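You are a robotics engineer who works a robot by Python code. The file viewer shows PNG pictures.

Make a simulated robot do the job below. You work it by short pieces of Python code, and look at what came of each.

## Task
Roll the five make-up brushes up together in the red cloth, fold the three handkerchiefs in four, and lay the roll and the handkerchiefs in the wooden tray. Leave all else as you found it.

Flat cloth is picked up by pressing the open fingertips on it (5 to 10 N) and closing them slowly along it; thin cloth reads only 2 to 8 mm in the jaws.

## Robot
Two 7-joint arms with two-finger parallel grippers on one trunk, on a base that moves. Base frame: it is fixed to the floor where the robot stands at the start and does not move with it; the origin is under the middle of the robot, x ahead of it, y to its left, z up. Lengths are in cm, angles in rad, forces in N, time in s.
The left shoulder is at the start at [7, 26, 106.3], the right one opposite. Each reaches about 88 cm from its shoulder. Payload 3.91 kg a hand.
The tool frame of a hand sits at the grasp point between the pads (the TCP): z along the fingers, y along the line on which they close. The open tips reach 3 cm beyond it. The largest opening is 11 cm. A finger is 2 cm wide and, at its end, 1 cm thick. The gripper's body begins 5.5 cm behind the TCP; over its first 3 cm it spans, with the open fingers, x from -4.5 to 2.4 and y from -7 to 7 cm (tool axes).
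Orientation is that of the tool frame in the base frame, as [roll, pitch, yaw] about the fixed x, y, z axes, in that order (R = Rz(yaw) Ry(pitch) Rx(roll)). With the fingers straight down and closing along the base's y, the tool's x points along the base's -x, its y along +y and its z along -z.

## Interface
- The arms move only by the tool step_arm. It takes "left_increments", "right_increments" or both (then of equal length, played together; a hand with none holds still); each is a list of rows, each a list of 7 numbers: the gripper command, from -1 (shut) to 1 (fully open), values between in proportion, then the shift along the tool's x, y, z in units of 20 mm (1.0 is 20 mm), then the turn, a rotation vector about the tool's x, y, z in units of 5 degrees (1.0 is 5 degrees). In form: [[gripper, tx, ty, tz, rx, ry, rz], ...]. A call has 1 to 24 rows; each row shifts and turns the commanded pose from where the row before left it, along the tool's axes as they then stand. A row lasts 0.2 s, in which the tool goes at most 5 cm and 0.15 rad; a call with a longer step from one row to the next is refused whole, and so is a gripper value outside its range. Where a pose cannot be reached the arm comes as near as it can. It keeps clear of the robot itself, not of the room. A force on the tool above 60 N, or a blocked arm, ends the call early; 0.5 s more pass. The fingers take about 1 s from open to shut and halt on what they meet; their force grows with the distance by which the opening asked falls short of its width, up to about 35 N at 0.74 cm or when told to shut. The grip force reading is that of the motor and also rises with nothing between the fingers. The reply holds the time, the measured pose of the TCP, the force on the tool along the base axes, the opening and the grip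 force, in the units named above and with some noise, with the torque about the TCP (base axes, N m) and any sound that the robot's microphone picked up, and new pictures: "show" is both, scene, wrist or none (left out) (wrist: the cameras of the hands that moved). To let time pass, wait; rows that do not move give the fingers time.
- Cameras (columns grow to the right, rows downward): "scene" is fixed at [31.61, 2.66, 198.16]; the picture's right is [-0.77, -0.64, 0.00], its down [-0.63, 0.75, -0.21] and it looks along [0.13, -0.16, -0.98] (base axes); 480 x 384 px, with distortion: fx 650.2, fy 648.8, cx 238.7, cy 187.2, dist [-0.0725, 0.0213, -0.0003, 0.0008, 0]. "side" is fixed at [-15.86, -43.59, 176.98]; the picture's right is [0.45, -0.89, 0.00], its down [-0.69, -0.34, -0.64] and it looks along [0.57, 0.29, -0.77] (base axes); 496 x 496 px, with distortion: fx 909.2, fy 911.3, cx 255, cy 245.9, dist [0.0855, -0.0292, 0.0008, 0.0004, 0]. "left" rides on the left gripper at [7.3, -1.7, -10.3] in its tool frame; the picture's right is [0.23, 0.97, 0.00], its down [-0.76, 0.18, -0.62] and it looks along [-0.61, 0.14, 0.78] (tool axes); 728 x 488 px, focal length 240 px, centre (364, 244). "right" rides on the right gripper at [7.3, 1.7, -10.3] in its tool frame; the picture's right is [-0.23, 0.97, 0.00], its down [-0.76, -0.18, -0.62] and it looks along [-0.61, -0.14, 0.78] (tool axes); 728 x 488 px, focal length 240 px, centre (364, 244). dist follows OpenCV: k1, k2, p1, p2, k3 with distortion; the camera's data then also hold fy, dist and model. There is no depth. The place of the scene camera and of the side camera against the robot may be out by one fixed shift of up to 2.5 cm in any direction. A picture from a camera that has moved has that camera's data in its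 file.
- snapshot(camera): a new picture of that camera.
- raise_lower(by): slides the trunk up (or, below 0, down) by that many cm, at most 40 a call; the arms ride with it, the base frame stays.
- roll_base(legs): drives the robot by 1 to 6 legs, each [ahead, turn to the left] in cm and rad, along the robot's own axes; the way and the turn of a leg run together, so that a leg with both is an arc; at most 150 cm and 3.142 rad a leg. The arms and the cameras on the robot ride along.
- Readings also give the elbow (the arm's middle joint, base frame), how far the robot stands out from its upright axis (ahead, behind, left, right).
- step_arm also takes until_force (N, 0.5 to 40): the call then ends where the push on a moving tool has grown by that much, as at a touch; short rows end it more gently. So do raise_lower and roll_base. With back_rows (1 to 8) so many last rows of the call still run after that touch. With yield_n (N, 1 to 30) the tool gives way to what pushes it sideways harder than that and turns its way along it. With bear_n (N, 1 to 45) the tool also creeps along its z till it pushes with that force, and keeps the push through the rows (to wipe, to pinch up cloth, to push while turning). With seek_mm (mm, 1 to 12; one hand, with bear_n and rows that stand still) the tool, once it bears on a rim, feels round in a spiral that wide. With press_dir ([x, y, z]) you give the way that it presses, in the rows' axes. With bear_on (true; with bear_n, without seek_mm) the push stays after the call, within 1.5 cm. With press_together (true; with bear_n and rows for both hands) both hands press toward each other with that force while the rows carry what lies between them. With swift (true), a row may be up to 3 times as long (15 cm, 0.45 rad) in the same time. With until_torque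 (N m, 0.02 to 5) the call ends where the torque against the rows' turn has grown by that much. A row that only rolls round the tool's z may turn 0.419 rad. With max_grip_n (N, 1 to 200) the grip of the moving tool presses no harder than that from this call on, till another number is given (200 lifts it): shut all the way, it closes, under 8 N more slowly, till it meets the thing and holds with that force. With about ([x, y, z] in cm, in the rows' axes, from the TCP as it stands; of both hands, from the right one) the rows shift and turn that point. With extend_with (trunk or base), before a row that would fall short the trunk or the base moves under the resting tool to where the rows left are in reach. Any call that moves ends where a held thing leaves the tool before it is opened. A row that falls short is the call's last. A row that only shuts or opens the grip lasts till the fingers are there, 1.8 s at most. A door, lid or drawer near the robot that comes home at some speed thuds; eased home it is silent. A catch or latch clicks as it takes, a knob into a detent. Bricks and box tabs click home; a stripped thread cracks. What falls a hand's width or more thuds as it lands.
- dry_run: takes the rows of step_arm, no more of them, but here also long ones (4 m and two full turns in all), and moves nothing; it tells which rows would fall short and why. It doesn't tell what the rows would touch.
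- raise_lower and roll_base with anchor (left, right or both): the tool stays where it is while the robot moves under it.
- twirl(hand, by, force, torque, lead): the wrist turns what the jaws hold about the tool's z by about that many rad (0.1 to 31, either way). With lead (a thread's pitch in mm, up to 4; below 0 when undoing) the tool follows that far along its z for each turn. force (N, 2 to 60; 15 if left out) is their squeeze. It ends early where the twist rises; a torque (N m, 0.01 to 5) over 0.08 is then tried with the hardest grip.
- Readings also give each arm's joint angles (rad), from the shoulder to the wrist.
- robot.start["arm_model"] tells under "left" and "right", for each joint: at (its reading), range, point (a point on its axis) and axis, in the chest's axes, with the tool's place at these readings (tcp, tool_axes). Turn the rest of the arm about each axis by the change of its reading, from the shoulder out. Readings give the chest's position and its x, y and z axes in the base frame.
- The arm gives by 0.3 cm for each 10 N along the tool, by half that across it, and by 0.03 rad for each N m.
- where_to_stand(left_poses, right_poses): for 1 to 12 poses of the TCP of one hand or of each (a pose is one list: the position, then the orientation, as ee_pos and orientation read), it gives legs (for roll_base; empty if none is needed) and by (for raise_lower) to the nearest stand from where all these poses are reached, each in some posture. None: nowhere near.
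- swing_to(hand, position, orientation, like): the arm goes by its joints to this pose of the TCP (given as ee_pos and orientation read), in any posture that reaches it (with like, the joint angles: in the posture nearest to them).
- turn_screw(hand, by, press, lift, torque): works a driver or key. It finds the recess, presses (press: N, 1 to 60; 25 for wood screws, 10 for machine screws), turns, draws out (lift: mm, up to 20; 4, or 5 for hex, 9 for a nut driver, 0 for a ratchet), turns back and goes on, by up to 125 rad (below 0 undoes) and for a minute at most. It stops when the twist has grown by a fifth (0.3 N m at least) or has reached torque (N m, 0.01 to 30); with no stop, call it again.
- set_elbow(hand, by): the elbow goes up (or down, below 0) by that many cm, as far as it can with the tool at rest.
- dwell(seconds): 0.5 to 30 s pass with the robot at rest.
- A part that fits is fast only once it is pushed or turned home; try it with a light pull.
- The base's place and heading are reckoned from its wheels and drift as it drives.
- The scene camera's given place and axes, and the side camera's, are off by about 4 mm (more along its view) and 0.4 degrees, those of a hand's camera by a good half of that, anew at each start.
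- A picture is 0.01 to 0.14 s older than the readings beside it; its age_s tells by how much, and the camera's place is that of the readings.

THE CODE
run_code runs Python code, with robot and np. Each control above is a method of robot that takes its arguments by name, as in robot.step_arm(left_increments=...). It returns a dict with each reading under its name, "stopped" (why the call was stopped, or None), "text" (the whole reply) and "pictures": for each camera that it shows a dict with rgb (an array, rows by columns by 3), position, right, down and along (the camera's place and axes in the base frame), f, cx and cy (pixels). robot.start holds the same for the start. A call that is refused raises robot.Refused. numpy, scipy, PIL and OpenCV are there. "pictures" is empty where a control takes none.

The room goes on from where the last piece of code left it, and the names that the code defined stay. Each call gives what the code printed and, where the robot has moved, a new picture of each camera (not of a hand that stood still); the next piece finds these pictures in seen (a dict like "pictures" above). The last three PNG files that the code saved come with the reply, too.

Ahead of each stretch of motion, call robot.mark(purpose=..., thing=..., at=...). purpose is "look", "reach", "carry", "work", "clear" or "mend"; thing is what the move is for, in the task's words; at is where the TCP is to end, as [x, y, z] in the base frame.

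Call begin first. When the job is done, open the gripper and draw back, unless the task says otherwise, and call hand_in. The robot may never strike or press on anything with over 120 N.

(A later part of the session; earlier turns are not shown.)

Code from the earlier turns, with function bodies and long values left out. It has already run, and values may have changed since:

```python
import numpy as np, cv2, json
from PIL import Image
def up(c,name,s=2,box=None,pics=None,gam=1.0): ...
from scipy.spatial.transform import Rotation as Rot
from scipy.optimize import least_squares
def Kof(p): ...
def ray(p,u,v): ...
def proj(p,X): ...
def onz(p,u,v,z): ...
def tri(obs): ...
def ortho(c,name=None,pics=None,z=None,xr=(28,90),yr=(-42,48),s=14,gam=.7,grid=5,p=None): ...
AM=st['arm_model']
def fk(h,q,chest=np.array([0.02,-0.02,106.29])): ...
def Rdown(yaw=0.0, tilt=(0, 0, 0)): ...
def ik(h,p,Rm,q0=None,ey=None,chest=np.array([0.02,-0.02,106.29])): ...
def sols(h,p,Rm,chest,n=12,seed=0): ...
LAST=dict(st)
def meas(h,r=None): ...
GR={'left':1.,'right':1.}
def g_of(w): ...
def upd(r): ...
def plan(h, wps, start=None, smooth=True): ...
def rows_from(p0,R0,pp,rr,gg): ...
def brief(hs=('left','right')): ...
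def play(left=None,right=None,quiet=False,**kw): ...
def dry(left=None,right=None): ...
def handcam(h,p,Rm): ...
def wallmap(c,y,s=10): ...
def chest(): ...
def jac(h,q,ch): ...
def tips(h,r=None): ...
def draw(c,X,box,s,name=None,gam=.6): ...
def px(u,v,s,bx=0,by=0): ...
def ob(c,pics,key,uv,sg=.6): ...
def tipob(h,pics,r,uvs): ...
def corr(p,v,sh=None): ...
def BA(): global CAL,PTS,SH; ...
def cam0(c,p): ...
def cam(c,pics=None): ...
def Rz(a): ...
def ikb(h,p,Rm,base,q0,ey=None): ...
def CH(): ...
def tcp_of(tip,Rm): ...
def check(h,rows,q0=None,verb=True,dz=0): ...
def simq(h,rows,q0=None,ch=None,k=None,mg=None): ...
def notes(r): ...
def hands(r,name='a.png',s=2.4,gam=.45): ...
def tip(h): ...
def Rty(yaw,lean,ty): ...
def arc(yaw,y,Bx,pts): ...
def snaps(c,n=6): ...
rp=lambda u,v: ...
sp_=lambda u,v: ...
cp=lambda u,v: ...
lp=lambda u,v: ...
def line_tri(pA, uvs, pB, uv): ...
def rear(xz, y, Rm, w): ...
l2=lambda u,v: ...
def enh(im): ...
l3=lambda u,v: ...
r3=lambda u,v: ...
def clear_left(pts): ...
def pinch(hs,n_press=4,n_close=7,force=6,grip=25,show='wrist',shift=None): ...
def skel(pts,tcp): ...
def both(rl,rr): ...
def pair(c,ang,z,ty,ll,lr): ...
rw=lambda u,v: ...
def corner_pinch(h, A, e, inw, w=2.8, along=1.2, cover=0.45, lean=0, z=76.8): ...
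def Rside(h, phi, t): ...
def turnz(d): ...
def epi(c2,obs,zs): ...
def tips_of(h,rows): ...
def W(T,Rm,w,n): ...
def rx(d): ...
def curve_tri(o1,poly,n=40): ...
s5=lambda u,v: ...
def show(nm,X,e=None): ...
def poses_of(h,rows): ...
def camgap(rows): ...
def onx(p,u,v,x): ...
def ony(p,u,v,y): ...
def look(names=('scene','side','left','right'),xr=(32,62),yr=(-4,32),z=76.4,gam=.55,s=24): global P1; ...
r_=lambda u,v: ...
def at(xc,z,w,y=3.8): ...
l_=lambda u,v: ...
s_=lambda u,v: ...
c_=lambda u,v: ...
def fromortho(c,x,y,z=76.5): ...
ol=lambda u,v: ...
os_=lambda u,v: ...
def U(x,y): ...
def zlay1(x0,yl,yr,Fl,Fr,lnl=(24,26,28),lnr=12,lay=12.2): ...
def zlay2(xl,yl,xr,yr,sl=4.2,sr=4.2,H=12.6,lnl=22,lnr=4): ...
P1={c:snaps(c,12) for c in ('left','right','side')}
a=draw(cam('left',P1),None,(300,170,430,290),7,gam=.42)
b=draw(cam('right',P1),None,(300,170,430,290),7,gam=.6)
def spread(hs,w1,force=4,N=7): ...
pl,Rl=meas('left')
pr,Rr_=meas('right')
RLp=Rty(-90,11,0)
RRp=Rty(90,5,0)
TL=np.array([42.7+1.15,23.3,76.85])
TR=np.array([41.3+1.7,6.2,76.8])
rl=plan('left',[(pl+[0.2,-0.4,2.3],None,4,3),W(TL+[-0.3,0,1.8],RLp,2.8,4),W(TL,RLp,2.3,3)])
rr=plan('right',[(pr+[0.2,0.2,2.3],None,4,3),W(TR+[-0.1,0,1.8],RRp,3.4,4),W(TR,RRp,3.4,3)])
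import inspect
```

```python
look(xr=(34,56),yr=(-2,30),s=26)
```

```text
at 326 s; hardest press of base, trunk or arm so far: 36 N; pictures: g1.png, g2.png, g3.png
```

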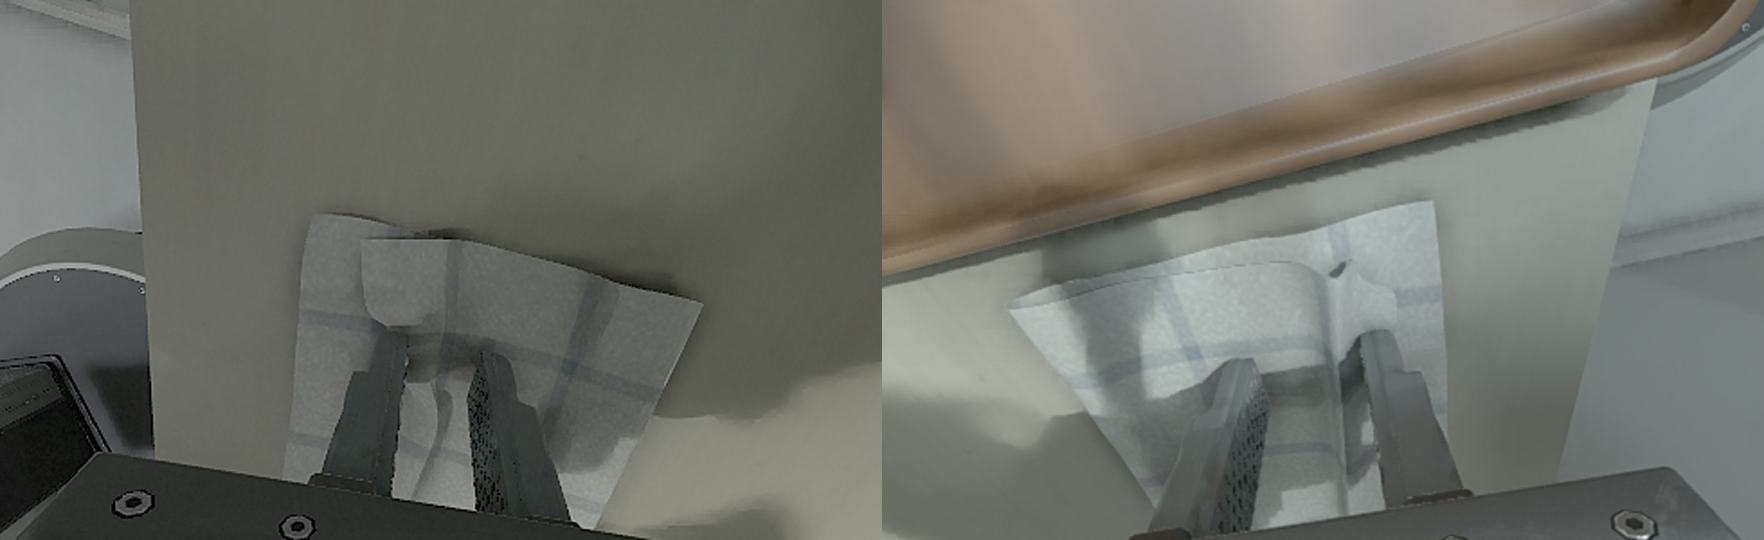

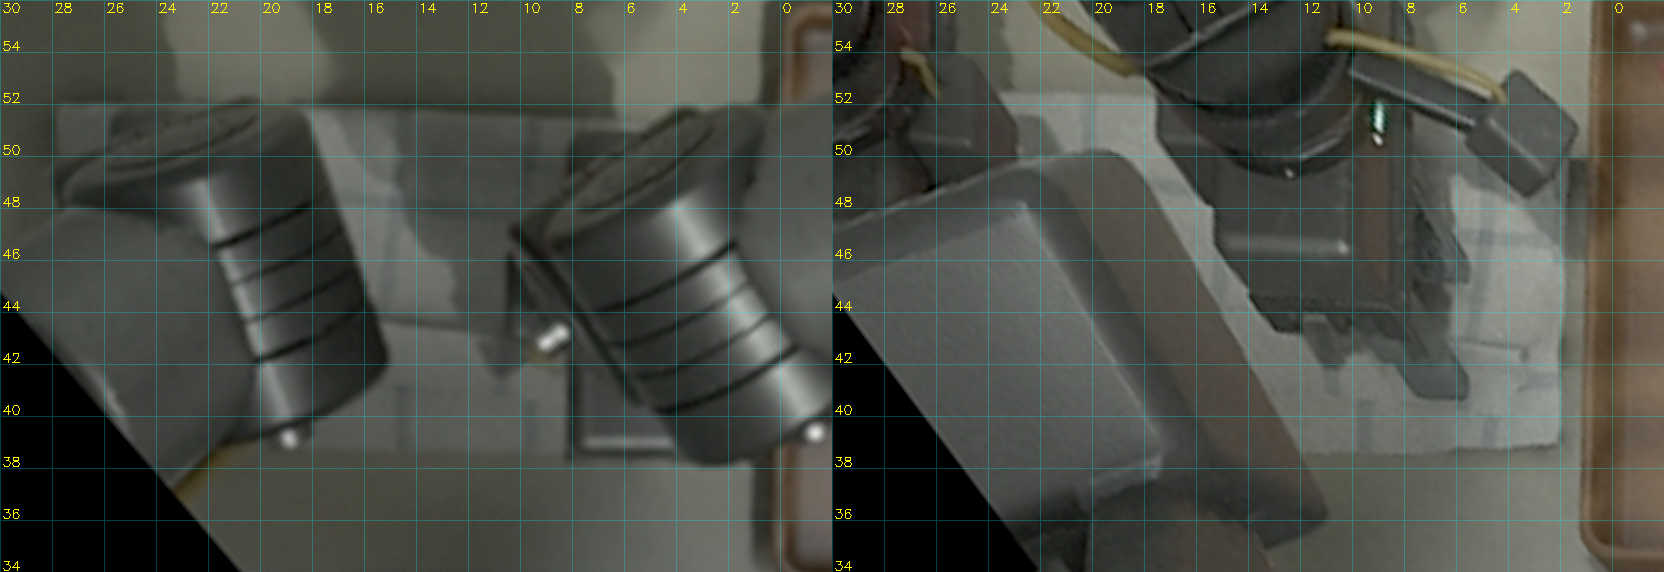

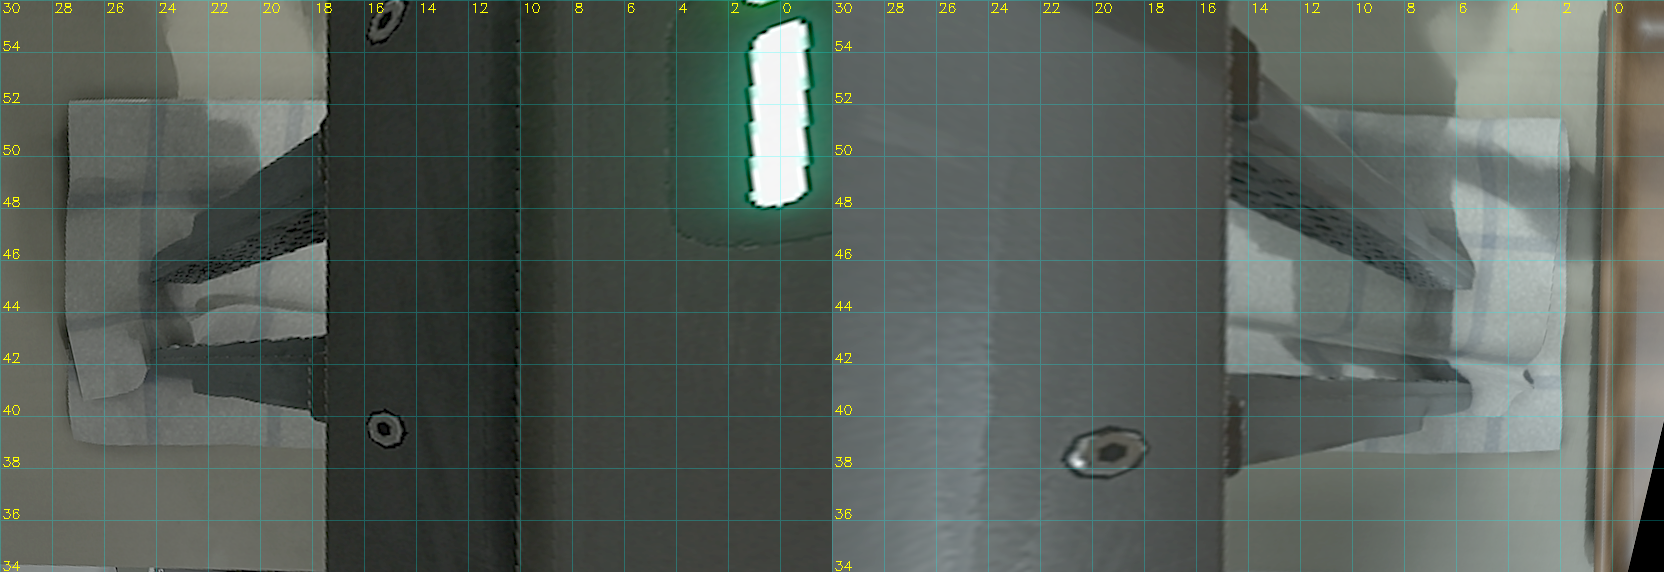

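```python
r=robot.snapshot(camera='left');print({k:r[k] for k in r if 'width' in k})
if 'left_width' in r: LAST['left_width']=r['left_width']
if LAST['left_width']<2: LAST['left_width']=2.3
robot.mark(purpose='work',thing='white handkerchief (smoothing the pleat)',at=[42.3,22.75,79.2])
r=spread(['left','right'],w1={'left':5.3,'right':5.3},force=6,N=8)
look(xr=(34,56),yr=(-2,30),s=26)
```

```text
{}
left pos [42.33 22.86 79.26] F [2.1 1.  6.7] w 5.35 gf 0.0 elb [ 27.9  32.9 117.2] q [ 2.14  0.27 -2.23  1.96 -1.11  0.27  1.23]
right pos [42.04  6.02 79.21] F [1.8 0.3 4.7] w 5.25 gf 0.0 elb [ 48.4 -18.2 112.8] q [ 1.97 -0.04 -1.85  1.81 -1.11  0.27  2.22]
at 329 s; hardest press of base, trunk or arm so far: 36 N; pictures: scene, right, left, side, g1.png, g2.png, g3.png
```

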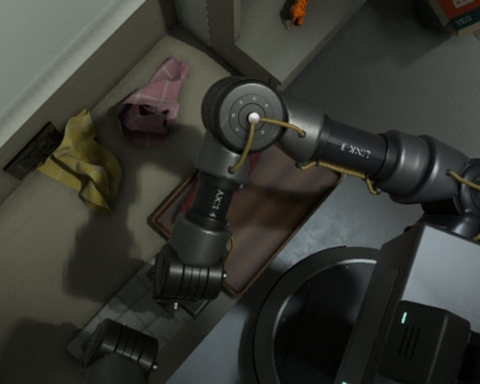

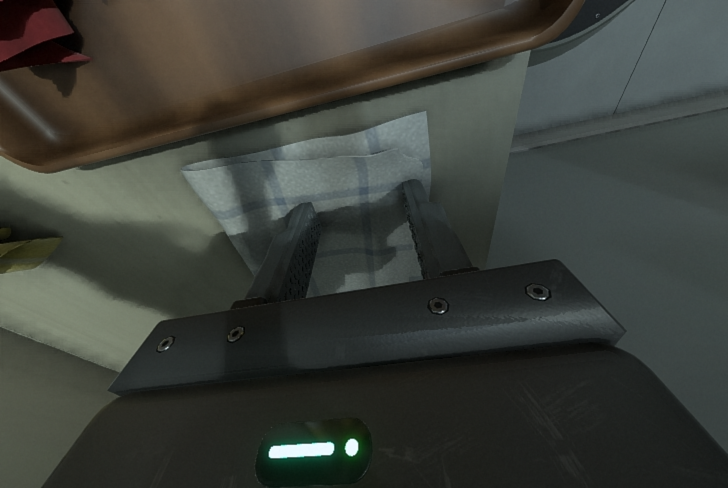

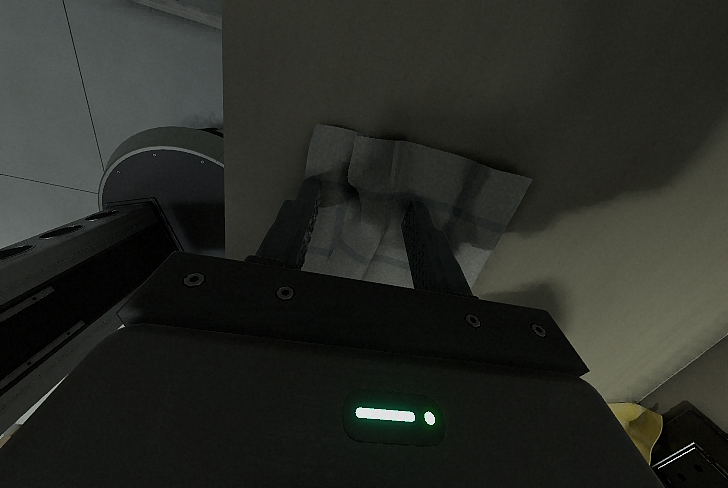

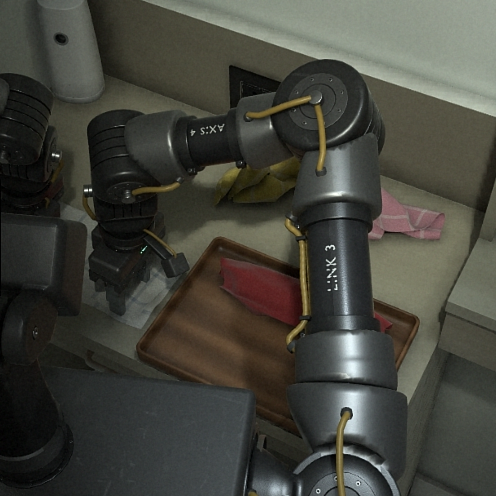

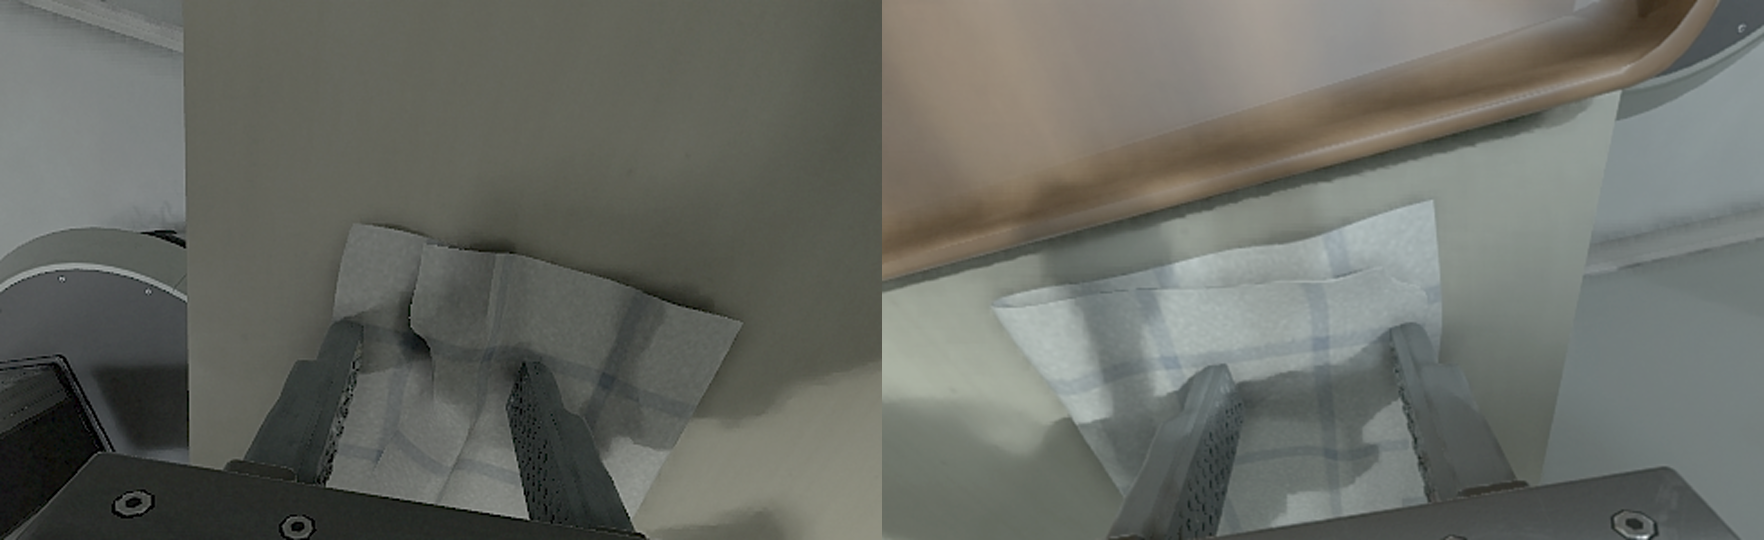

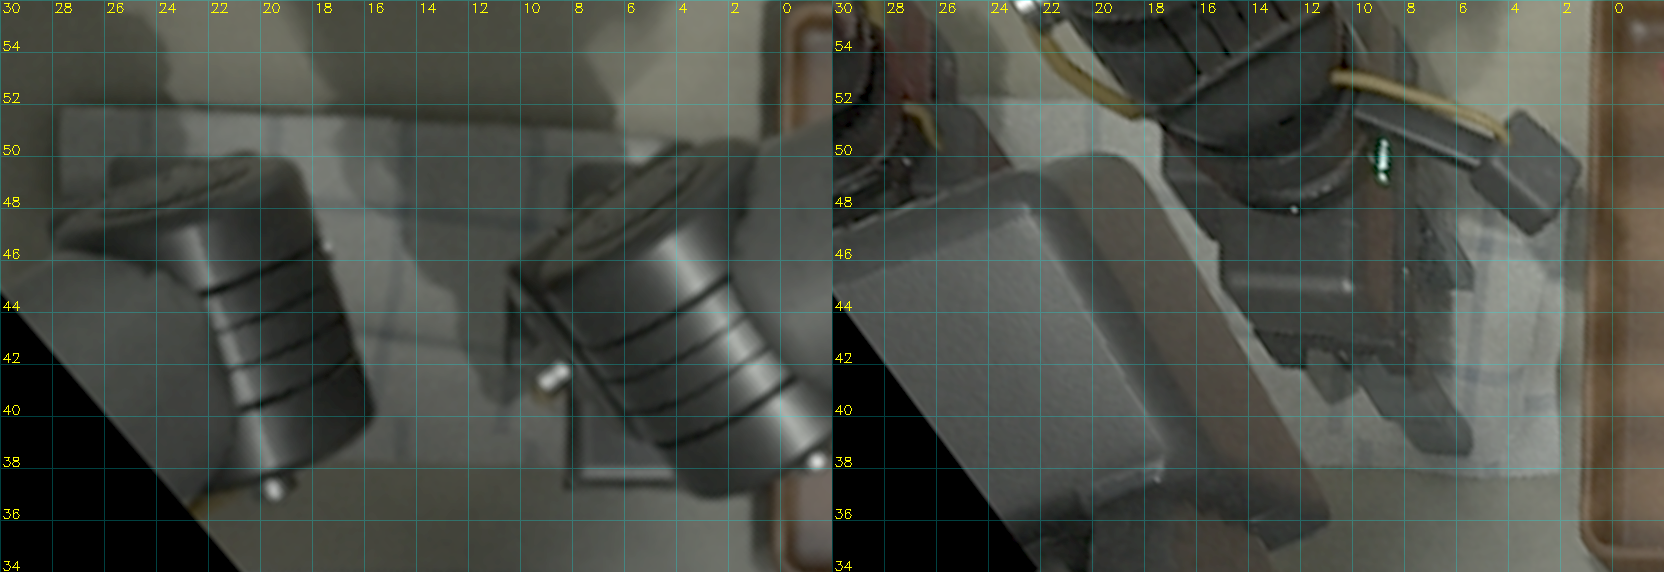

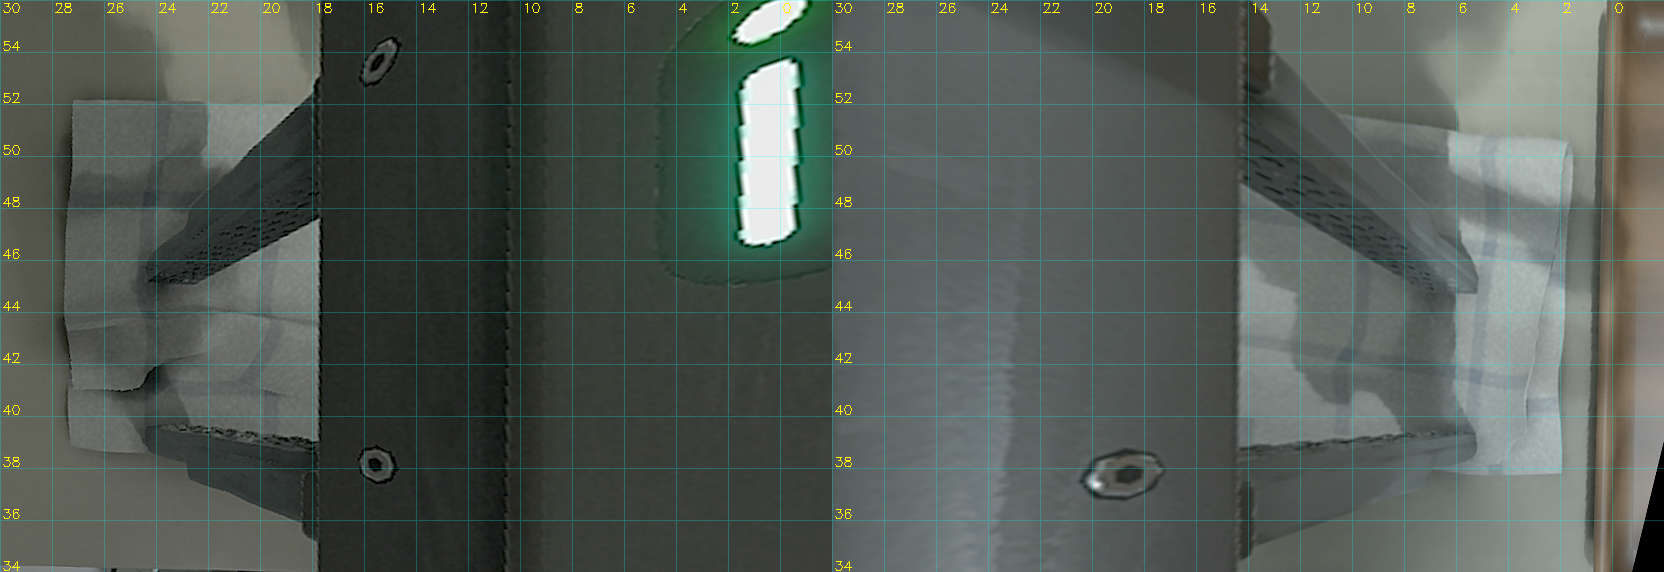

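```python
P2={c:snaps(c,10) for c in ('left',)}
p=cam('left',P2)
im=p['rgb'][100:290,280:560].astype(float)
g=im.mean(2);lo,hi=np.percentile(g,2),np.percentile(g,99.5)
g=np.clip((g-lo)/(hi-lo),0,1)
Image.fromarray((g*255).astype(np.uint8)).resize((280*6,190*6),Image.BICUBIC).save('a.png')
o=ortho('left',None,P2,z=76.5,xr=(36,54),yr=(16,29),s=60,grid=1,gam=.5)
Image.fromarray(o).save('b.png')
print(tip('left'),tip('right'))
```

```text
[42.34 23.43 76.32] [42.03  6.28 76.22]
at 329 s; hardest press of base, trunk or arm so far: 36 N; pictures: a.png, b.png
```

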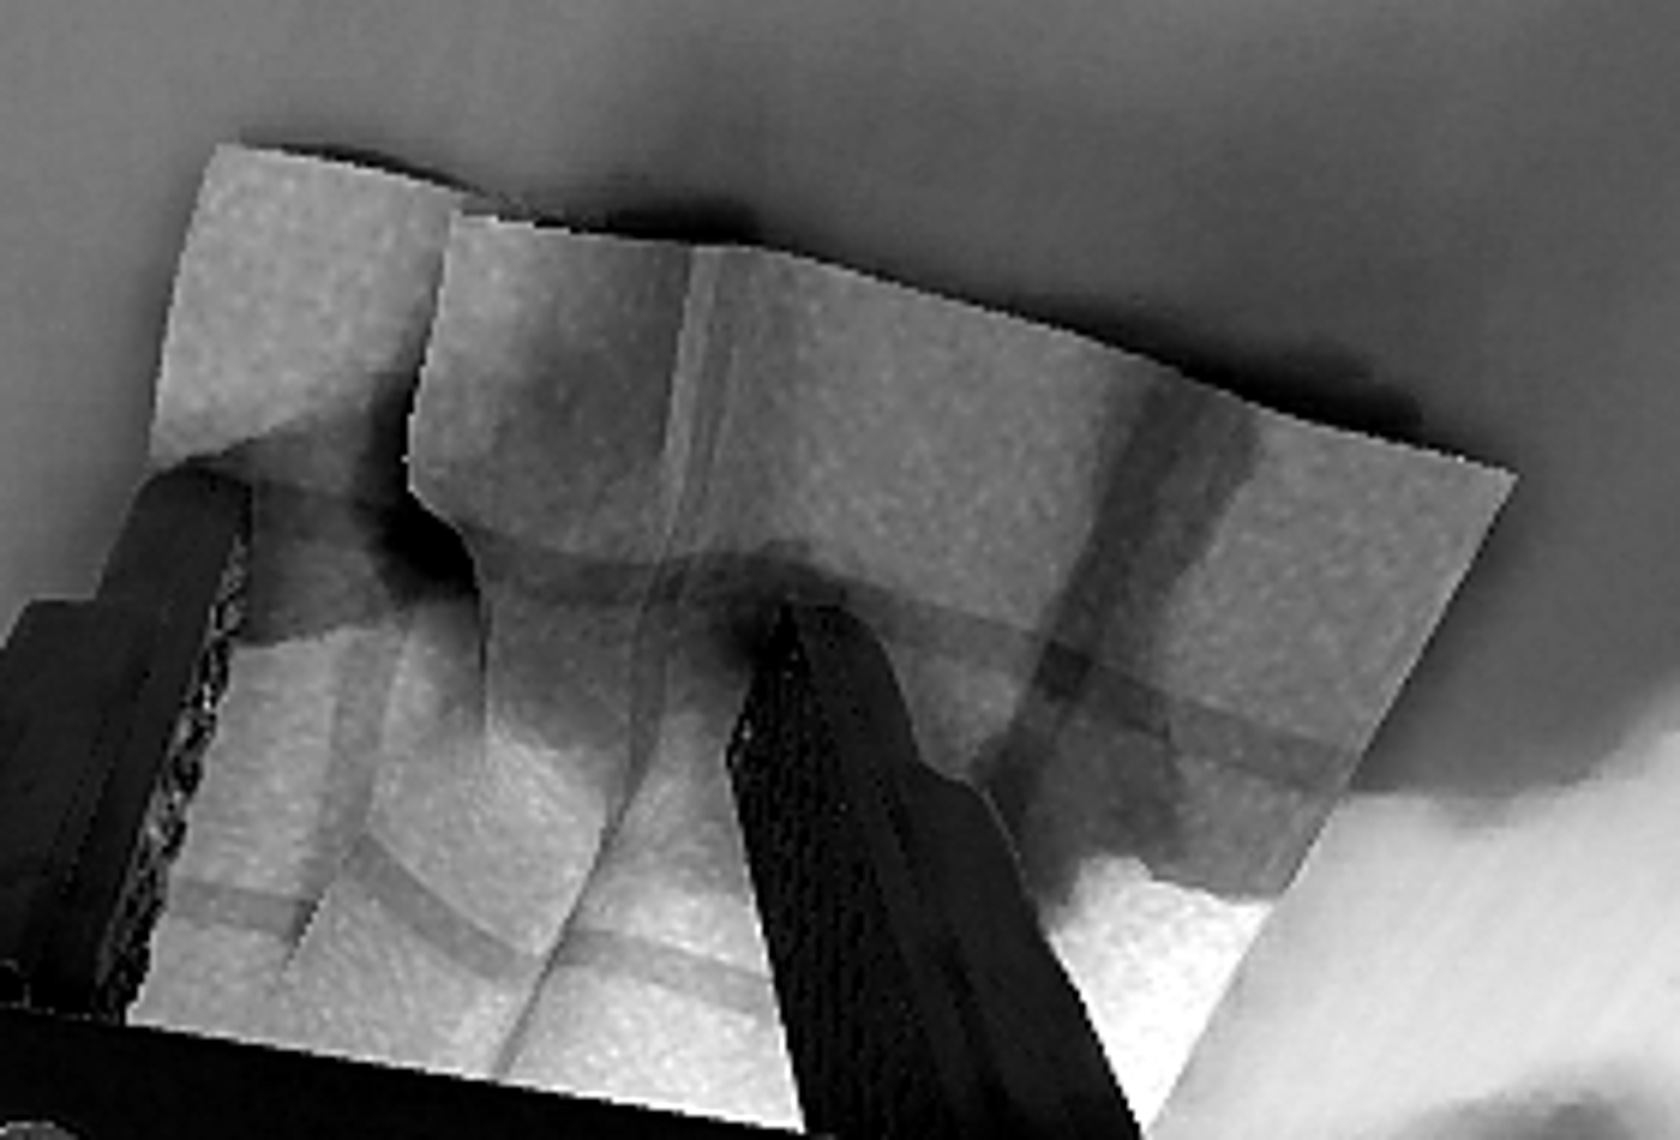

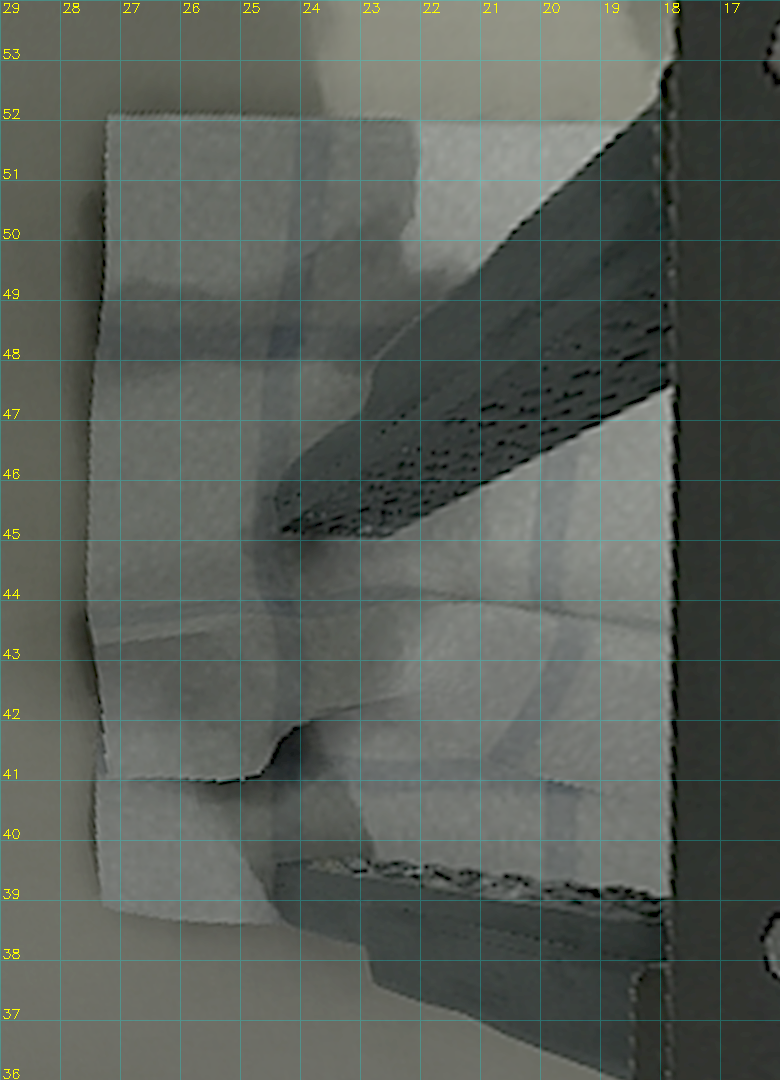

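```python
for j in robot.start['arm_model']['right']['joints'] if isinstance(robot.start['arm_model']['right'],dict) and 'joints' in robot.start['arm_model']['right'] else []:
    print(np.round(j['range'],2),end=' ')
print()
def Rn(ty,lean=0,yaw=0): # near hand: wrist leans to -x by ty, to +y by lean
    return Rot.from_euler('x',-lean,degrees=True).as_matrix()@Rot.from_euler('y',-ty,degrees=True).as_matrix()@Rdown(yaw)
def Rf(ty,lean=0,yaw=180):
    return Rot.from_euler('x',-lean,degrees=True).as_matrix()@Rot.from_euler('y',ty,degrees=True).as_matrix()@Rdown(yaw)
print(Rn(10,30)[:,2],Rf(10,30)[:,2])
tl,tr=tip('left'),tip('right')
wl=[W(tl+[0,0,2.5],meas('left')[1],None,3),W((39.5,19,82),Rn(6,0,-45),4,7),W((39.3,14.4,79),Rn(10),3.3,7),W((39.3,14.4,76.5),Rn(10),3.3,4),
    W((39.3,14.4,90),Rn(10),0,8),W((34.8,-29,88),Rn(10,10),0,20),W((34.8,-17.5,77.8),Rn(10,35),0,14)]
wr=[W(tr+[0,0,2.5],meas('right')[1],None,3),W((49,7,82),Rf(6,0,135),4,7),W((51.3,14.4,79),Rf(10),3.3,7),W((51.3,14.4,76.5),Rf(10),3.3,4),
    W((51.3,14.4,90),Rf(10),0,8),W((46.8,-29,88),Rf(10,10),0,20),W((46.8,-17.5,77.8),Rf(10,35),0,14)]
rl=plan('left',wl);rr=plan('right',wr)
ol=check('left',rl);orr=check('right',rr)
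for i in range(0,len(rl),3):
    d=np.linalg.norm(skel(ol[i][1],0)[:,None]-skel(orr[i][1],0)[None],axis=2).min()
    print(i,np.round(ol[i][0],2),np.round(ol[i][1][3]),round(ol[i][2],2),'|',np.round(orr[i][0],2),np.round(orr[i][1][3]),round(orr[i][2],2),round(d,1))
```

```text
[ 0.17 -0.49 -0.85] [-0.17 -0.49 -0.85]
left: end elbow [35.02 19.75 85.64] q [ 1.17 -0.12 -1.14  1.86 -1.47 -0.4   3.  ] err 15.37 elbow ymax/xmax 37.5/37.4 gaps wall/dryer [-2.64  5.53]
right: end elbow [ 47.37 -20.58 116.77] q [ 2.12 -0.01 -2.3   1.85 -1.31  0.77  0.3 ] err 0.00 elbow ymax/xmax -8.1/48.2
0 [ 2.14  0.27 -2.21  1.96 -1.13  0.28  1.22] [ 28.  33. 117.] 0.0 | [ 1.98 -0.04 -1.85  1.81 -1.11  0.28  2.22] [ 48. -18. 113.] 0.0 14.1
3 [ 2.18  0.31 -2.16  1.96 -1.16  0.33  1.31] [ 26.  34. 118.] 0.0 | [ 2.03 -0.03 -1.84  1.79 -1.12  0.37  2.08] [ 48. -19. 115.] 0.0 14.6
6 [ 2.2   0.39 -2.08  2.05 -1.15  0.34  1.71] [ 24.  36. 119.] 0.0 | [ 2.08 -0.04 -1.92  1.62 -1.09  0.53  1.6 ] [ 47. -19. 116.] 0.0 15.8
9 [ 2.2   0.44 -2.01  2.16 -1.11  0.29  2.14] [ 23.  38. 119.] 0.0 | [ 2.12 -0.11 -2.06  1.43 -1.05  0.71  1.13] [ 45. -17. 117.] 0.0 16.6
12 [ 2.18  0.4  -1.97  2.2  -1.1   0.23  2.57] [ 24.  36. 118.] 0.0 | [ 2.11 -0.22 -2.19  1.25 -0.95  0.85  0.76] [ 44. -13. 116.] 0.0 15.2
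15 [ 2.14  0.35 -1.95  2.23 -1.1   0.15  2.99] [ 26.  35. 117.] 0.0 | [ 2.05 -0.36 -2.34  1.01 -0.85  1.02  0.42] [ 42.  -9. 113.] 0.0 14.8
18 [ 2.08  0.37 -1.98  2.18 -1.1   0.1   3.  ] [ 27.  36. 115.] 2.33 | [ 2.   -0.38 -2.35  0.97 -0.86  1.01  0.29] [ 42.  -8. 111.] 0.0 13.8
21 [ 2.06  0.37 -1.98  2.18 -1.11  0.08  3.  ] [ 27.  36. 115.] 2.32 | [ 1.98 -0.38 -2.32  0.95 -0.92  0.99  0.24] [ 42.  -8. 111.] 0.0 13.8
24 [ 2.22  0.38 -1.95  2.16 -1.11  0.26  3.  ] [ 24.  36. 120.] 2.06 | [ 2.08 -0.4  -2.34  0.9  -0.98  1.13  0.18] [ 40.  -8. 114.] 0.0 12.9
27 [ 2.36  0.38 -1.92  2.13 -1.11  0.43  3.  ] [ 21.  34. 124.] 1.08 | [ 2.23 -0.4  -2.46  0.93 -0.68  1.31  0.4 ] [ 38.  -9. 118.] 0.0 13.2
30 [ 2.36  0.37 -1.89  2.11 -1.12  0.45  3.  ] [ 21.  34. 124.] 1.66 | [ 2.26 -0.38 -2.46  0.98 -0.69  1.3   0.4 ] [ 38. -10. 119.] 0.0 12.9
33 [ 2.33  0.29 -1.84  2.01 -1.13  0.48  3.  ] [ 23.  32. 124.] 4.87 | [ 2.32 -0.23 -2.35  1.24 -0.8   1.16  0.35] [ 40. -15. 122.] 0.0 11.3
36 [ 2.28  0.1  -1.76  1.81 -1.16  0.51  3.  ] [ 27.  25. 123.] 8.84 | [ 2.37 -0.01 -2.26  1.56 -0.9   0.99  0.33] [ 42. -22. 125.] 0.0 8.7
39 [ 2.25 -0.2  -1.65  1.5  -1.25  0.53  3.  ] [ 30.  15. 121.] 11.17 | [ 2.43  0.21 -2.24  1.85 -0.96  0.88  0.31] [ 43. -31. 126.] 0.0 5.2
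42 [ 2.24 -0.4  -1.53  1.2  -1.36  0.51  3.  ] [ 30.   7. 120.] 13.72 | [ 2.48  0.41 -2.26  2.05 -1.06  0.81  0.24] [ 43. -39. 126.] 0.0 4.0
45 [ 2.14 -0.4  -1.39  1.27 -1.46  0.37  3.  ] [ 32.   8. 117.] 13.78 | [ 2.51  0.57 -2.27  2.17 -1.19  0.77  0.16] [ 43. -45. 125.] 0.0 8.7
48 [ 2.08 -0.4  -1.36  1.27 -1.47  0.31  3.  ] [ 33.   8. 116.] 15.37 | [ 2.51  0.63 -2.26  2.21 -1.27  0.74  0.12] [ 43. -47. 123.] 0.0 9.9
51 [ 1.9  -0.4  -1.3   1.3  -1.47  0.13  3.  ] [ 35.   9. 111.] 14.04 | [ 2.43  0.53 -2.25  2.19 -1.28  0.72  0.18] [ 44. -42. 123.] 0.0 6.9
54 [ 1.66 -0.4  -1.26  1.38 -1.47 -0.09  3.  ] [ 37.  10. 103.] 11.98 | [ 2.32  0.38 -2.23  2.13 -1.26  0.7   0.27] [ 47. -36. 122.] 0.0 4.1
57 [ 1.43 -0.34 -1.22  1.53 -1.47 -0.28  3.  ] [37. 12. 95.] 10.88 | [ 2.21  0.21 -2.24  2.03 -1.26  0.7   0.32] [ 48. -29. 120.] 0.0 5.8
60 [ 1.25 -0.17 -1.18  1.77 -1.47 -0.37  3.  ] [36. 18. 88.] 9.29 | [ 2.14  0.06 -2.27  1.9  -1.28  0.74  0.32] [ 48. -23. 118.] 0.0 7.8
at 329 s; hardest press of base, trunk or arm so far: 36 N; pictures: none, as the robot has not moved
```

```python
print(np.round(AM['left']['range'],2).tolist());print(np.round(AM['right']['range'],2).tolist())
print(CH())
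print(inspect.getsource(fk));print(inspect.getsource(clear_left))
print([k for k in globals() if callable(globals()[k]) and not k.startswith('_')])
print({k:v for k,v in LAST.items() if k not in('pictures','text')})
```

```text
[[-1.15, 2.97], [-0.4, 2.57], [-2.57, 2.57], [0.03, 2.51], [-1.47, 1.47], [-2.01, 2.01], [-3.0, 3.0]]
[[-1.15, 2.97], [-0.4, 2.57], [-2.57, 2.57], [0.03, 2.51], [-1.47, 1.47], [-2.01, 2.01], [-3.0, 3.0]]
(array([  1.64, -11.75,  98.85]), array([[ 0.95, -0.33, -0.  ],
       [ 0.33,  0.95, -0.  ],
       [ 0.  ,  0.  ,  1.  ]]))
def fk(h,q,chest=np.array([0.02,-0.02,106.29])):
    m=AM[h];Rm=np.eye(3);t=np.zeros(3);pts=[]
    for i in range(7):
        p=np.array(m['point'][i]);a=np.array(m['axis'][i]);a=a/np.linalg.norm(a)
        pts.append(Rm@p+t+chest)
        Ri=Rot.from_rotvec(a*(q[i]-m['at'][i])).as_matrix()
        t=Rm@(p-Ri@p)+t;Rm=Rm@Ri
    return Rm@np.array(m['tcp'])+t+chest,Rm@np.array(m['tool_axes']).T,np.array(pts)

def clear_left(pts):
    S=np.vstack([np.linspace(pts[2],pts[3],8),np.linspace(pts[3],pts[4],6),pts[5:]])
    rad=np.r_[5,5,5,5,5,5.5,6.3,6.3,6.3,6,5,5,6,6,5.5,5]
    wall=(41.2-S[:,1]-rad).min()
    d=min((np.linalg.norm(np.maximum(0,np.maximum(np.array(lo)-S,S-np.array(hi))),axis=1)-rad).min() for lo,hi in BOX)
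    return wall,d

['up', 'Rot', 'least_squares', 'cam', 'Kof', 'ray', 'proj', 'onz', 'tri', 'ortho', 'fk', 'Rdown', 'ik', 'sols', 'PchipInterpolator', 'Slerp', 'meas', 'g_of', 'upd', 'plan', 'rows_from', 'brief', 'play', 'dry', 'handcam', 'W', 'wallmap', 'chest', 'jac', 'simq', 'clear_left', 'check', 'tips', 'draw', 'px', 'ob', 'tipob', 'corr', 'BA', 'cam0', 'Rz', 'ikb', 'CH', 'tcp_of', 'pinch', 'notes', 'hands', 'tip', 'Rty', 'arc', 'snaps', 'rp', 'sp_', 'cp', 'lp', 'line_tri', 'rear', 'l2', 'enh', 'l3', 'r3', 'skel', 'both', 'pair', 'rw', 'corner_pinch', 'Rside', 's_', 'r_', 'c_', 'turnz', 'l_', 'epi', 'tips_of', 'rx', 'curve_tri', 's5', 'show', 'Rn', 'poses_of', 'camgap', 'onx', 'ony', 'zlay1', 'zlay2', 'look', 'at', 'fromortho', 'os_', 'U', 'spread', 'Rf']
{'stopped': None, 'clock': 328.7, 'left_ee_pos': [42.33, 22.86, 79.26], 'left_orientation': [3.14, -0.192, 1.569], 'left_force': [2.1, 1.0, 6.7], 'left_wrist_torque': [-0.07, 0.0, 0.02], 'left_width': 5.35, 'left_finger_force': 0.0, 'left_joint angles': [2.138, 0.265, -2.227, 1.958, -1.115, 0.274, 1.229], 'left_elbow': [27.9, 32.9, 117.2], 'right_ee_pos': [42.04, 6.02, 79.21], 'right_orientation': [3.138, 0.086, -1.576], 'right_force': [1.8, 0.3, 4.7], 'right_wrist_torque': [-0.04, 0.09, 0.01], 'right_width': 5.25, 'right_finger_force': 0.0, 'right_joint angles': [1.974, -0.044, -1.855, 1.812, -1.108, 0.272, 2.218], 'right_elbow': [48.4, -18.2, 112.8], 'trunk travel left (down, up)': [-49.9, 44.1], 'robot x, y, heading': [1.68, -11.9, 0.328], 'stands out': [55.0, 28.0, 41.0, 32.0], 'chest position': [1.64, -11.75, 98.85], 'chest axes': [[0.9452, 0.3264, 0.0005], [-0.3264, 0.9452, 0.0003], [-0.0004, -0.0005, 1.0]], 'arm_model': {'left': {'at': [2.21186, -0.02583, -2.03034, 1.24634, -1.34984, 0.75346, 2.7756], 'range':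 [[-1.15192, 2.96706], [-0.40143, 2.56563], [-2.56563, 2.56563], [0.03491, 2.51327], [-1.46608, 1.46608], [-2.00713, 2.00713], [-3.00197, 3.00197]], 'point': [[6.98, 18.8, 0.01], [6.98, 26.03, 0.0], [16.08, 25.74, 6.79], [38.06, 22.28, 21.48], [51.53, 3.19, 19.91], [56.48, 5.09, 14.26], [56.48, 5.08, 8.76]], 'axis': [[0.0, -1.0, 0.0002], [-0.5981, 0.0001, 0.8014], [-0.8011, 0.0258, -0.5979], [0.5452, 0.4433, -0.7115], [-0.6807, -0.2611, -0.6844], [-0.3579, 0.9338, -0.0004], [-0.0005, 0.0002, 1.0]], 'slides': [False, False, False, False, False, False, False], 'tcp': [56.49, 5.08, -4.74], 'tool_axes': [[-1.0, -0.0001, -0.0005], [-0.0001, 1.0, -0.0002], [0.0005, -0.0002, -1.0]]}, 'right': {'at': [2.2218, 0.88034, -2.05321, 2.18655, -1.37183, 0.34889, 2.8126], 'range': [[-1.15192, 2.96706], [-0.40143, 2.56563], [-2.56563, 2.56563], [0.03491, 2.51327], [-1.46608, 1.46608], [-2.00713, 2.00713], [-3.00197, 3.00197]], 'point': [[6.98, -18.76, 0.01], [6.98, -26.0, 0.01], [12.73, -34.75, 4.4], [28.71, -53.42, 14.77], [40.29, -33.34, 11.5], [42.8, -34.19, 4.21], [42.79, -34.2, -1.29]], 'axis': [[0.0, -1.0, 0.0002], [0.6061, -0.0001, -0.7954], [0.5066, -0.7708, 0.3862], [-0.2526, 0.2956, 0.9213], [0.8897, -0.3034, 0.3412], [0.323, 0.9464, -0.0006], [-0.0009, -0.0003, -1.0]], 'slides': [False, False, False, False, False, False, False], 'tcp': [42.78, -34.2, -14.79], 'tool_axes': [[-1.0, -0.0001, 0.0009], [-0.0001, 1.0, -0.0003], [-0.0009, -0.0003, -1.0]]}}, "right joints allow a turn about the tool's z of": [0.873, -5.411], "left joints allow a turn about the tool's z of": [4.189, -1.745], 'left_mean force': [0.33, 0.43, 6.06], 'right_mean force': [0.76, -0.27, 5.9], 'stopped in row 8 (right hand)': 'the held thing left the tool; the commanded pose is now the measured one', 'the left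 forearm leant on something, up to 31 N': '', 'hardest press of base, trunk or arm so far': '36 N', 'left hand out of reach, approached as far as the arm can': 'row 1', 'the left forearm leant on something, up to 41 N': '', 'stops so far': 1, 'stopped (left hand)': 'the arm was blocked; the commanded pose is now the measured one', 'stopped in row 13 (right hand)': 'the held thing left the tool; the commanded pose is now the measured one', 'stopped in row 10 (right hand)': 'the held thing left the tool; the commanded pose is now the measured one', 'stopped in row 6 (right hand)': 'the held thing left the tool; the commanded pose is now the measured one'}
at 329 s; hardest press of base, trunk or arm so far: 36 N; pictures: none, as the robot has not moved
```

```python
def CHb(x=None,y=None,hd=None,dz=0):
    c,A=CH()
    if hd is None: return c+[0,0,dz],A
    bx,by,_=LAST['robot x, y, heading']
    return np.array([bx if x is None else x,by if y is None else y,c[2]+dz]),Rot.from_euler('z',hd).as_matrix()
def fam(h,p,Rm,C=None,q0=None,n=14,show=True):
    c,A=C or CH();pl=A.T@(p-c);Rl=A.T@Rm;rg=np.array(AM[h]['range']);out=[]
    q0=np.array(LAST[h+'_joint angles'] if q0 is None else q0)
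    for q1 in np.linspace(0.6,2.8,12):
        def res(x):
            a,B,_=fk(h,np.r_[q1,x],np.zeros(3));return np.r_[(a-pl)/10,Rot.from_matrix(Rl@B.T).as_rotvec()]
        best=None
        for q7 in (2.5,0.,-2.):
            x0=np.clip(np.r_[q0[1:6],q7],rg[1:,0]+.01,rg[1:,1]-.01)
            s=least_squares(res,x0,bounds=(rg[1:,0],rg[1:,1]),max_nfev=40)
            if s.cost<1e-6: best=s;break
        if best is not None:
            q=np.r_[q1,best.x];pts=fk(h,q,np.zeros(3))[2]@A.T+c
            out.append((q,pts,np.minimum(q-rg[:,0],rg[:,1]-q).min()))
            if show: print('  ',np.round(q,2),'elb',np.round(pts[3]),'marg %.2f'%out[-1][2], np.round(clear_left(pts),1) if h=='left' else '')
    return out
for ty,yaw in((10,0),(5,0),(5,-8),(15,-180)):
    print('left near',ty,yaw);Rm=Rn(ty,0,yaw);fam('left',tcp_of((39.3,14.4,76.4),Rm),Rm)
for ty,yaw in((10,180),):
    print('right far',ty,yaw);Rm=Rf(ty,0,yaw);fam('right',tcp_of((51.3,14.4,76.4),Rm),Rm)
```

```text
left near 10 0
left near 5 0
left near 5 -8
   [ 2.    0.34 -1.89  2.16 -1.19  0.15  2.91] elb [ 28.  35. 113.] marg 0.09 [-0.4  7.2]
   [ 2.2   0.24 -2.2   2.17 -0.86  0.18  2.93] elb [ 27.  32. 119.] marg 0.07 [3.4 7.3]
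   [ 2.4   0.04 -2.55  2.18 -0.42  0.21  2.98] elb [ 26.  24. 125.] marg 0.01 [11.2 10.2]
left near 15 -180
   [ 2.    0.36 -1.88  2.32 -1.19 -0.07  0.03] elb [ 28.  36. 113.] marg 0.20 [-1.1  7.7]
   [ 2.2   0.26 -2.18  2.32 -0.88 -0.07  0.03] elb [ 27.  32. 119.] marg 0.20 [2.6 8.2]
   [ 2.4   0.07 -2.52  2.32 -0.46 -0.07  0.02] elb [ 25.  25. 125.] marg 0.05 [10.1 10.7]
right far 10 180
   [ 2.   -0.38 -2.39  1.   -0.77  1.    0.36] elb [ 42.  -8. 111.] marg 0.02
at 329 s; hardest press of base, trunk or arm so far: 36 N; pictures: none, as the robot has not moved
```

```python
def simC(h,rows,q0=None,C=None):
    c,A=C or CH();return [(q,pts@A.T+c,e) for q,pts,e in simq(h,rows,q0)]
def rep(ol,orr,step=3):
    n=max(len(ol),len(orr));ol=ol+[ol[-1]]*(n-len(ol));orr=orr+[orr[-1]]*(n-len(orr))
    for i in list(range(0,n,step))+[n-1]:
        d=np.linalg.norm(skel(ol[i][1],0)[:,None]-skel(orr[i][1],0)[None],axis=2).min()
        print(i,np.round(ol[i][0],2),np.round(ol[i][1][3]),round(ol[i][2],1),'|',np.round(orr[i][0],2),np.round(orr[i][1][3]),round(orr[i][2],1),round(d,1))
for tn,yn,tf,yf in((4,-8,6,180),(8,-10,3,180),(0,-3,7,180)):
    print(tn,yn,tf)
    wl=[W(tl+[0,-.5,2.5],meas('left')[1],None,3),W((41,16,81),Rn(0,-3,-50),4,7),W((39.3,14.4,79),Rn(tn,0,yn),3.3,7),W((39.3,14.4,76.5),Rn(tn,0,yn),3.3,4)]
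    wr=[W(tr+[0,0,2.5],meas('right')[1],None,3),W((49,5,81),Rf(3,-6,135),4,7),W((51.3,13,79),Rf(tf,-2,yf),3.3,7),W((51.3,14.4,76.5),Rf(tf,0,yf),3.3,4)]
    rep(simC('left',plan('left',wl)),simC('right',plan('right',wr)))
```

```text
4 -8 6
0 [ 2.14  0.27 -2.21  1.96 -1.13  0.28  1.23] [ 28.  33. 117.] 0.0 | [ 1.98 -0.04 -1.85  1.81 -1.11  0.28  2.22] [ 48. -18. 113.] 0.0 14.0
3 [ 2.17  0.28 -2.16  1.95 -1.17  0.35  1.32] [ 27.  33. 119.] 0.0 | [ 2.03 -0.03 -1.83  1.8  -1.11  0.34  2.09] [ 48. -19. 115.] 0.0 13.7
6 [ 2.17  0.27 -2.07  1.97 -1.17  0.39  1.68] [ 27.  33. 119.] 0.0 | [ 2.07  0.02 -1.9   1.74 -1.06  0.42  1.65] [ 48. -21. 116.] 0.0 13.8
9 [ 2.16  0.28 -2.    2.01 -1.16  0.4   2.05] [ 27.  33. 118.] 0.0 | [ 2.09  0.04 -1.98  1.65 -1.01  0.5   1.21] [ 48. -22. 117.] 0.0 14.3
12 [ 2.14  0.3  -1.96  2.07 -1.15  0.35  2.42] [ 27.  34. 118.] 0.0 | [ 2.1  -0.07 -2.08  1.47 -0.95  0.62  0.82] [ 46. -18. 116.] 0.0 13.7
15 [ 2.11  0.32 -1.93  2.14 -1.14  0.27  2.79] [ 27.  34. 117.] 0.0 | [ 2.08 -0.25 -2.22  1.22 -0.88  0.8   0.46] [ 44. -12. 115.] 0.0 13.2
18 [ 2.05  0.33 -1.93  2.15 -1.15  0.21  2.9 ] [ 28.  35. 115.] 0.0 | [ 2.03 -0.34 -2.27  1.08 -0.89  0.86  0.31] [ 42. -10. 112.] 0.0 12.2
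20 [ 2.02  0.33 -1.93  2.15 -1.16  0.18  2.9 ] [ 28.  35. 114.] 0.0 | [ 1.99 -0.37 -2.29  1.02 -0.93  0.87  0.27] [ 42.  -8. 111.] 0.0 11.8
8 -10 3
0 [ 2.14  0.27 -2.21  1.96 -1.13  0.28  1.23] [ 28.  33. 117.] 0.0 | [ 1.98 -0.04 -1.85  1.81 -1.11  0.28  2.22] [ 48. -18. 113.] 0.0 14.0
3 [ 2.17  0.28 -2.16  1.95 -1.17  0.35  1.32] [ 27.  33. 119.] 0.0 | [ 2.03 -0.03 -1.83  1.8  -1.11  0.34  2.09] [ 48. -19. 115.] 0.0 13.7
6 [ 2.17  0.27 -2.07  1.97 -1.17  0.39  1.68] [ 27.  33. 119.] 0.0 | [ 2.07  0.02 -1.9   1.74 -1.06  0.42  1.65] [ 48. -21. 116.] 0.0 13.8
9 [ 2.16  0.28 -2.    2.01 -1.16  0.4   2.05] [ 27.  33. 118.] 0.0 | [ 2.09  0.04 -1.98  1.65 -1.01  0.5   1.21] [ 48. -22. 117.] 0.0 14.3
12 [ 2.14  0.32 -1.95  2.1  -1.14  0.31  2.42] [ 27.  34. 118.] 0.0 | [ 2.1  -0.07 -2.08  1.48 -0.96  0.6   0.83] [ 46. -18. 117.] 0.0 13.8
15 [ 2.11  0.34 -1.93  2.19 -1.13  0.2   2.8 ] [ 27.  35. 117.] 0.0 | [ 2.09 -0.25 -2.21  1.25 -0.89  0.75  0.48] [ 43. -12. 115.] 0.0 13.6
18 [ 2.07  0.34 -1.94  2.21 -1.13  0.12  2.91] [ 28.  35. 115.] 0.0 | [ 2.04 -0.33 -2.25  1.12 -0.9   0.79  0.33] [ 42. -10. 113.] 0.0 12.7
20 [ 2.04  0.34 -1.94  2.21 -1.14  0.09  2.91] [ 28.  35. 114.] 0.0 | [ 2.01 -0.37 -2.26  1.07 -0.95  0.8   0.3 ] [ 42.  -9. 112.] 0.0 12.3
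0 -3 7
0 [ 2.14  0.27 -2.21  1.96 -1.13  0.28  1.23] [ 28.  33. 117.] 0.0 | [ 1.98 -0.04 -1.85  1.81 -1.11  0.28  2.22] [ 48. -18. 113.] 0.0 14.0
3 [ 2.17  0.28 -2.16  1.95 -1.17  0.35  1.32] [ 27.  33. 119.] 0.0 | [ 2.03 -0.03 -1.83  1.8  -1.11  0.34  2.09] [ 48. -19. 115.] 0.0 13.7
6 [ 2.17  0.27 -2.07  1.97 -1.17  0.39  1.68] [ 27.  33. 119.] 0.0 | [ 2.07  0.02 -1.9   1.74 -1.06  0.42  1.65] [ 48. -21. 116.] 0.0 13.8
9 [ 2.16  0.28 -2.    2.01 -1.16  0.4   2.05] [ 27.  33. 118.] 0.0 | [ 2.09  0.04 -1.98  1.65 -1.01  0.5   1.21] [ 48. -22. 117.] 0.0 14.3
12 [ 2.13  0.29 -1.96  2.04 -1.17  0.38  2.44] [ 27.  33. 118.] 0.0 | [ 2.09 -0.07 -2.08  1.46 -0.95  0.63  0.82] [ 46. -18. 116.] 0.0 13.5
15 [ 2.09  0.31 -1.93  2.08 -1.17  0.34  2.82] [ 28.  34. 116.] 0.0 | [ 2.07 -0.25 -2.22  1.2  -0.87  0.82  0.45] [ 44. -12. 115.] 0.0 12.2
18 [ 2.03  0.31 -1.92  2.09 -1.18  0.29  2.94] [ 28.  34. 114.] 0.0 | [ 2.02 -0.34 -2.28  1.06 -0.89  0.88  0.3 ] [ 42. -10. 112.] 0.0 11.1
20 [ 2.    0.32 -1.91  2.09 -1.2   0.26  2.94] [ 29.  35. 113.] 0.0 | [ 1.99 -0.37 -2.3   1.   -0.93  0.9   0.26] [ 42.  -8. 111.] 0.0 10.6
at 329 s; hardest press of base, trunk or arm so far: 36 N; pictures: none, as the robot has not moved
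```

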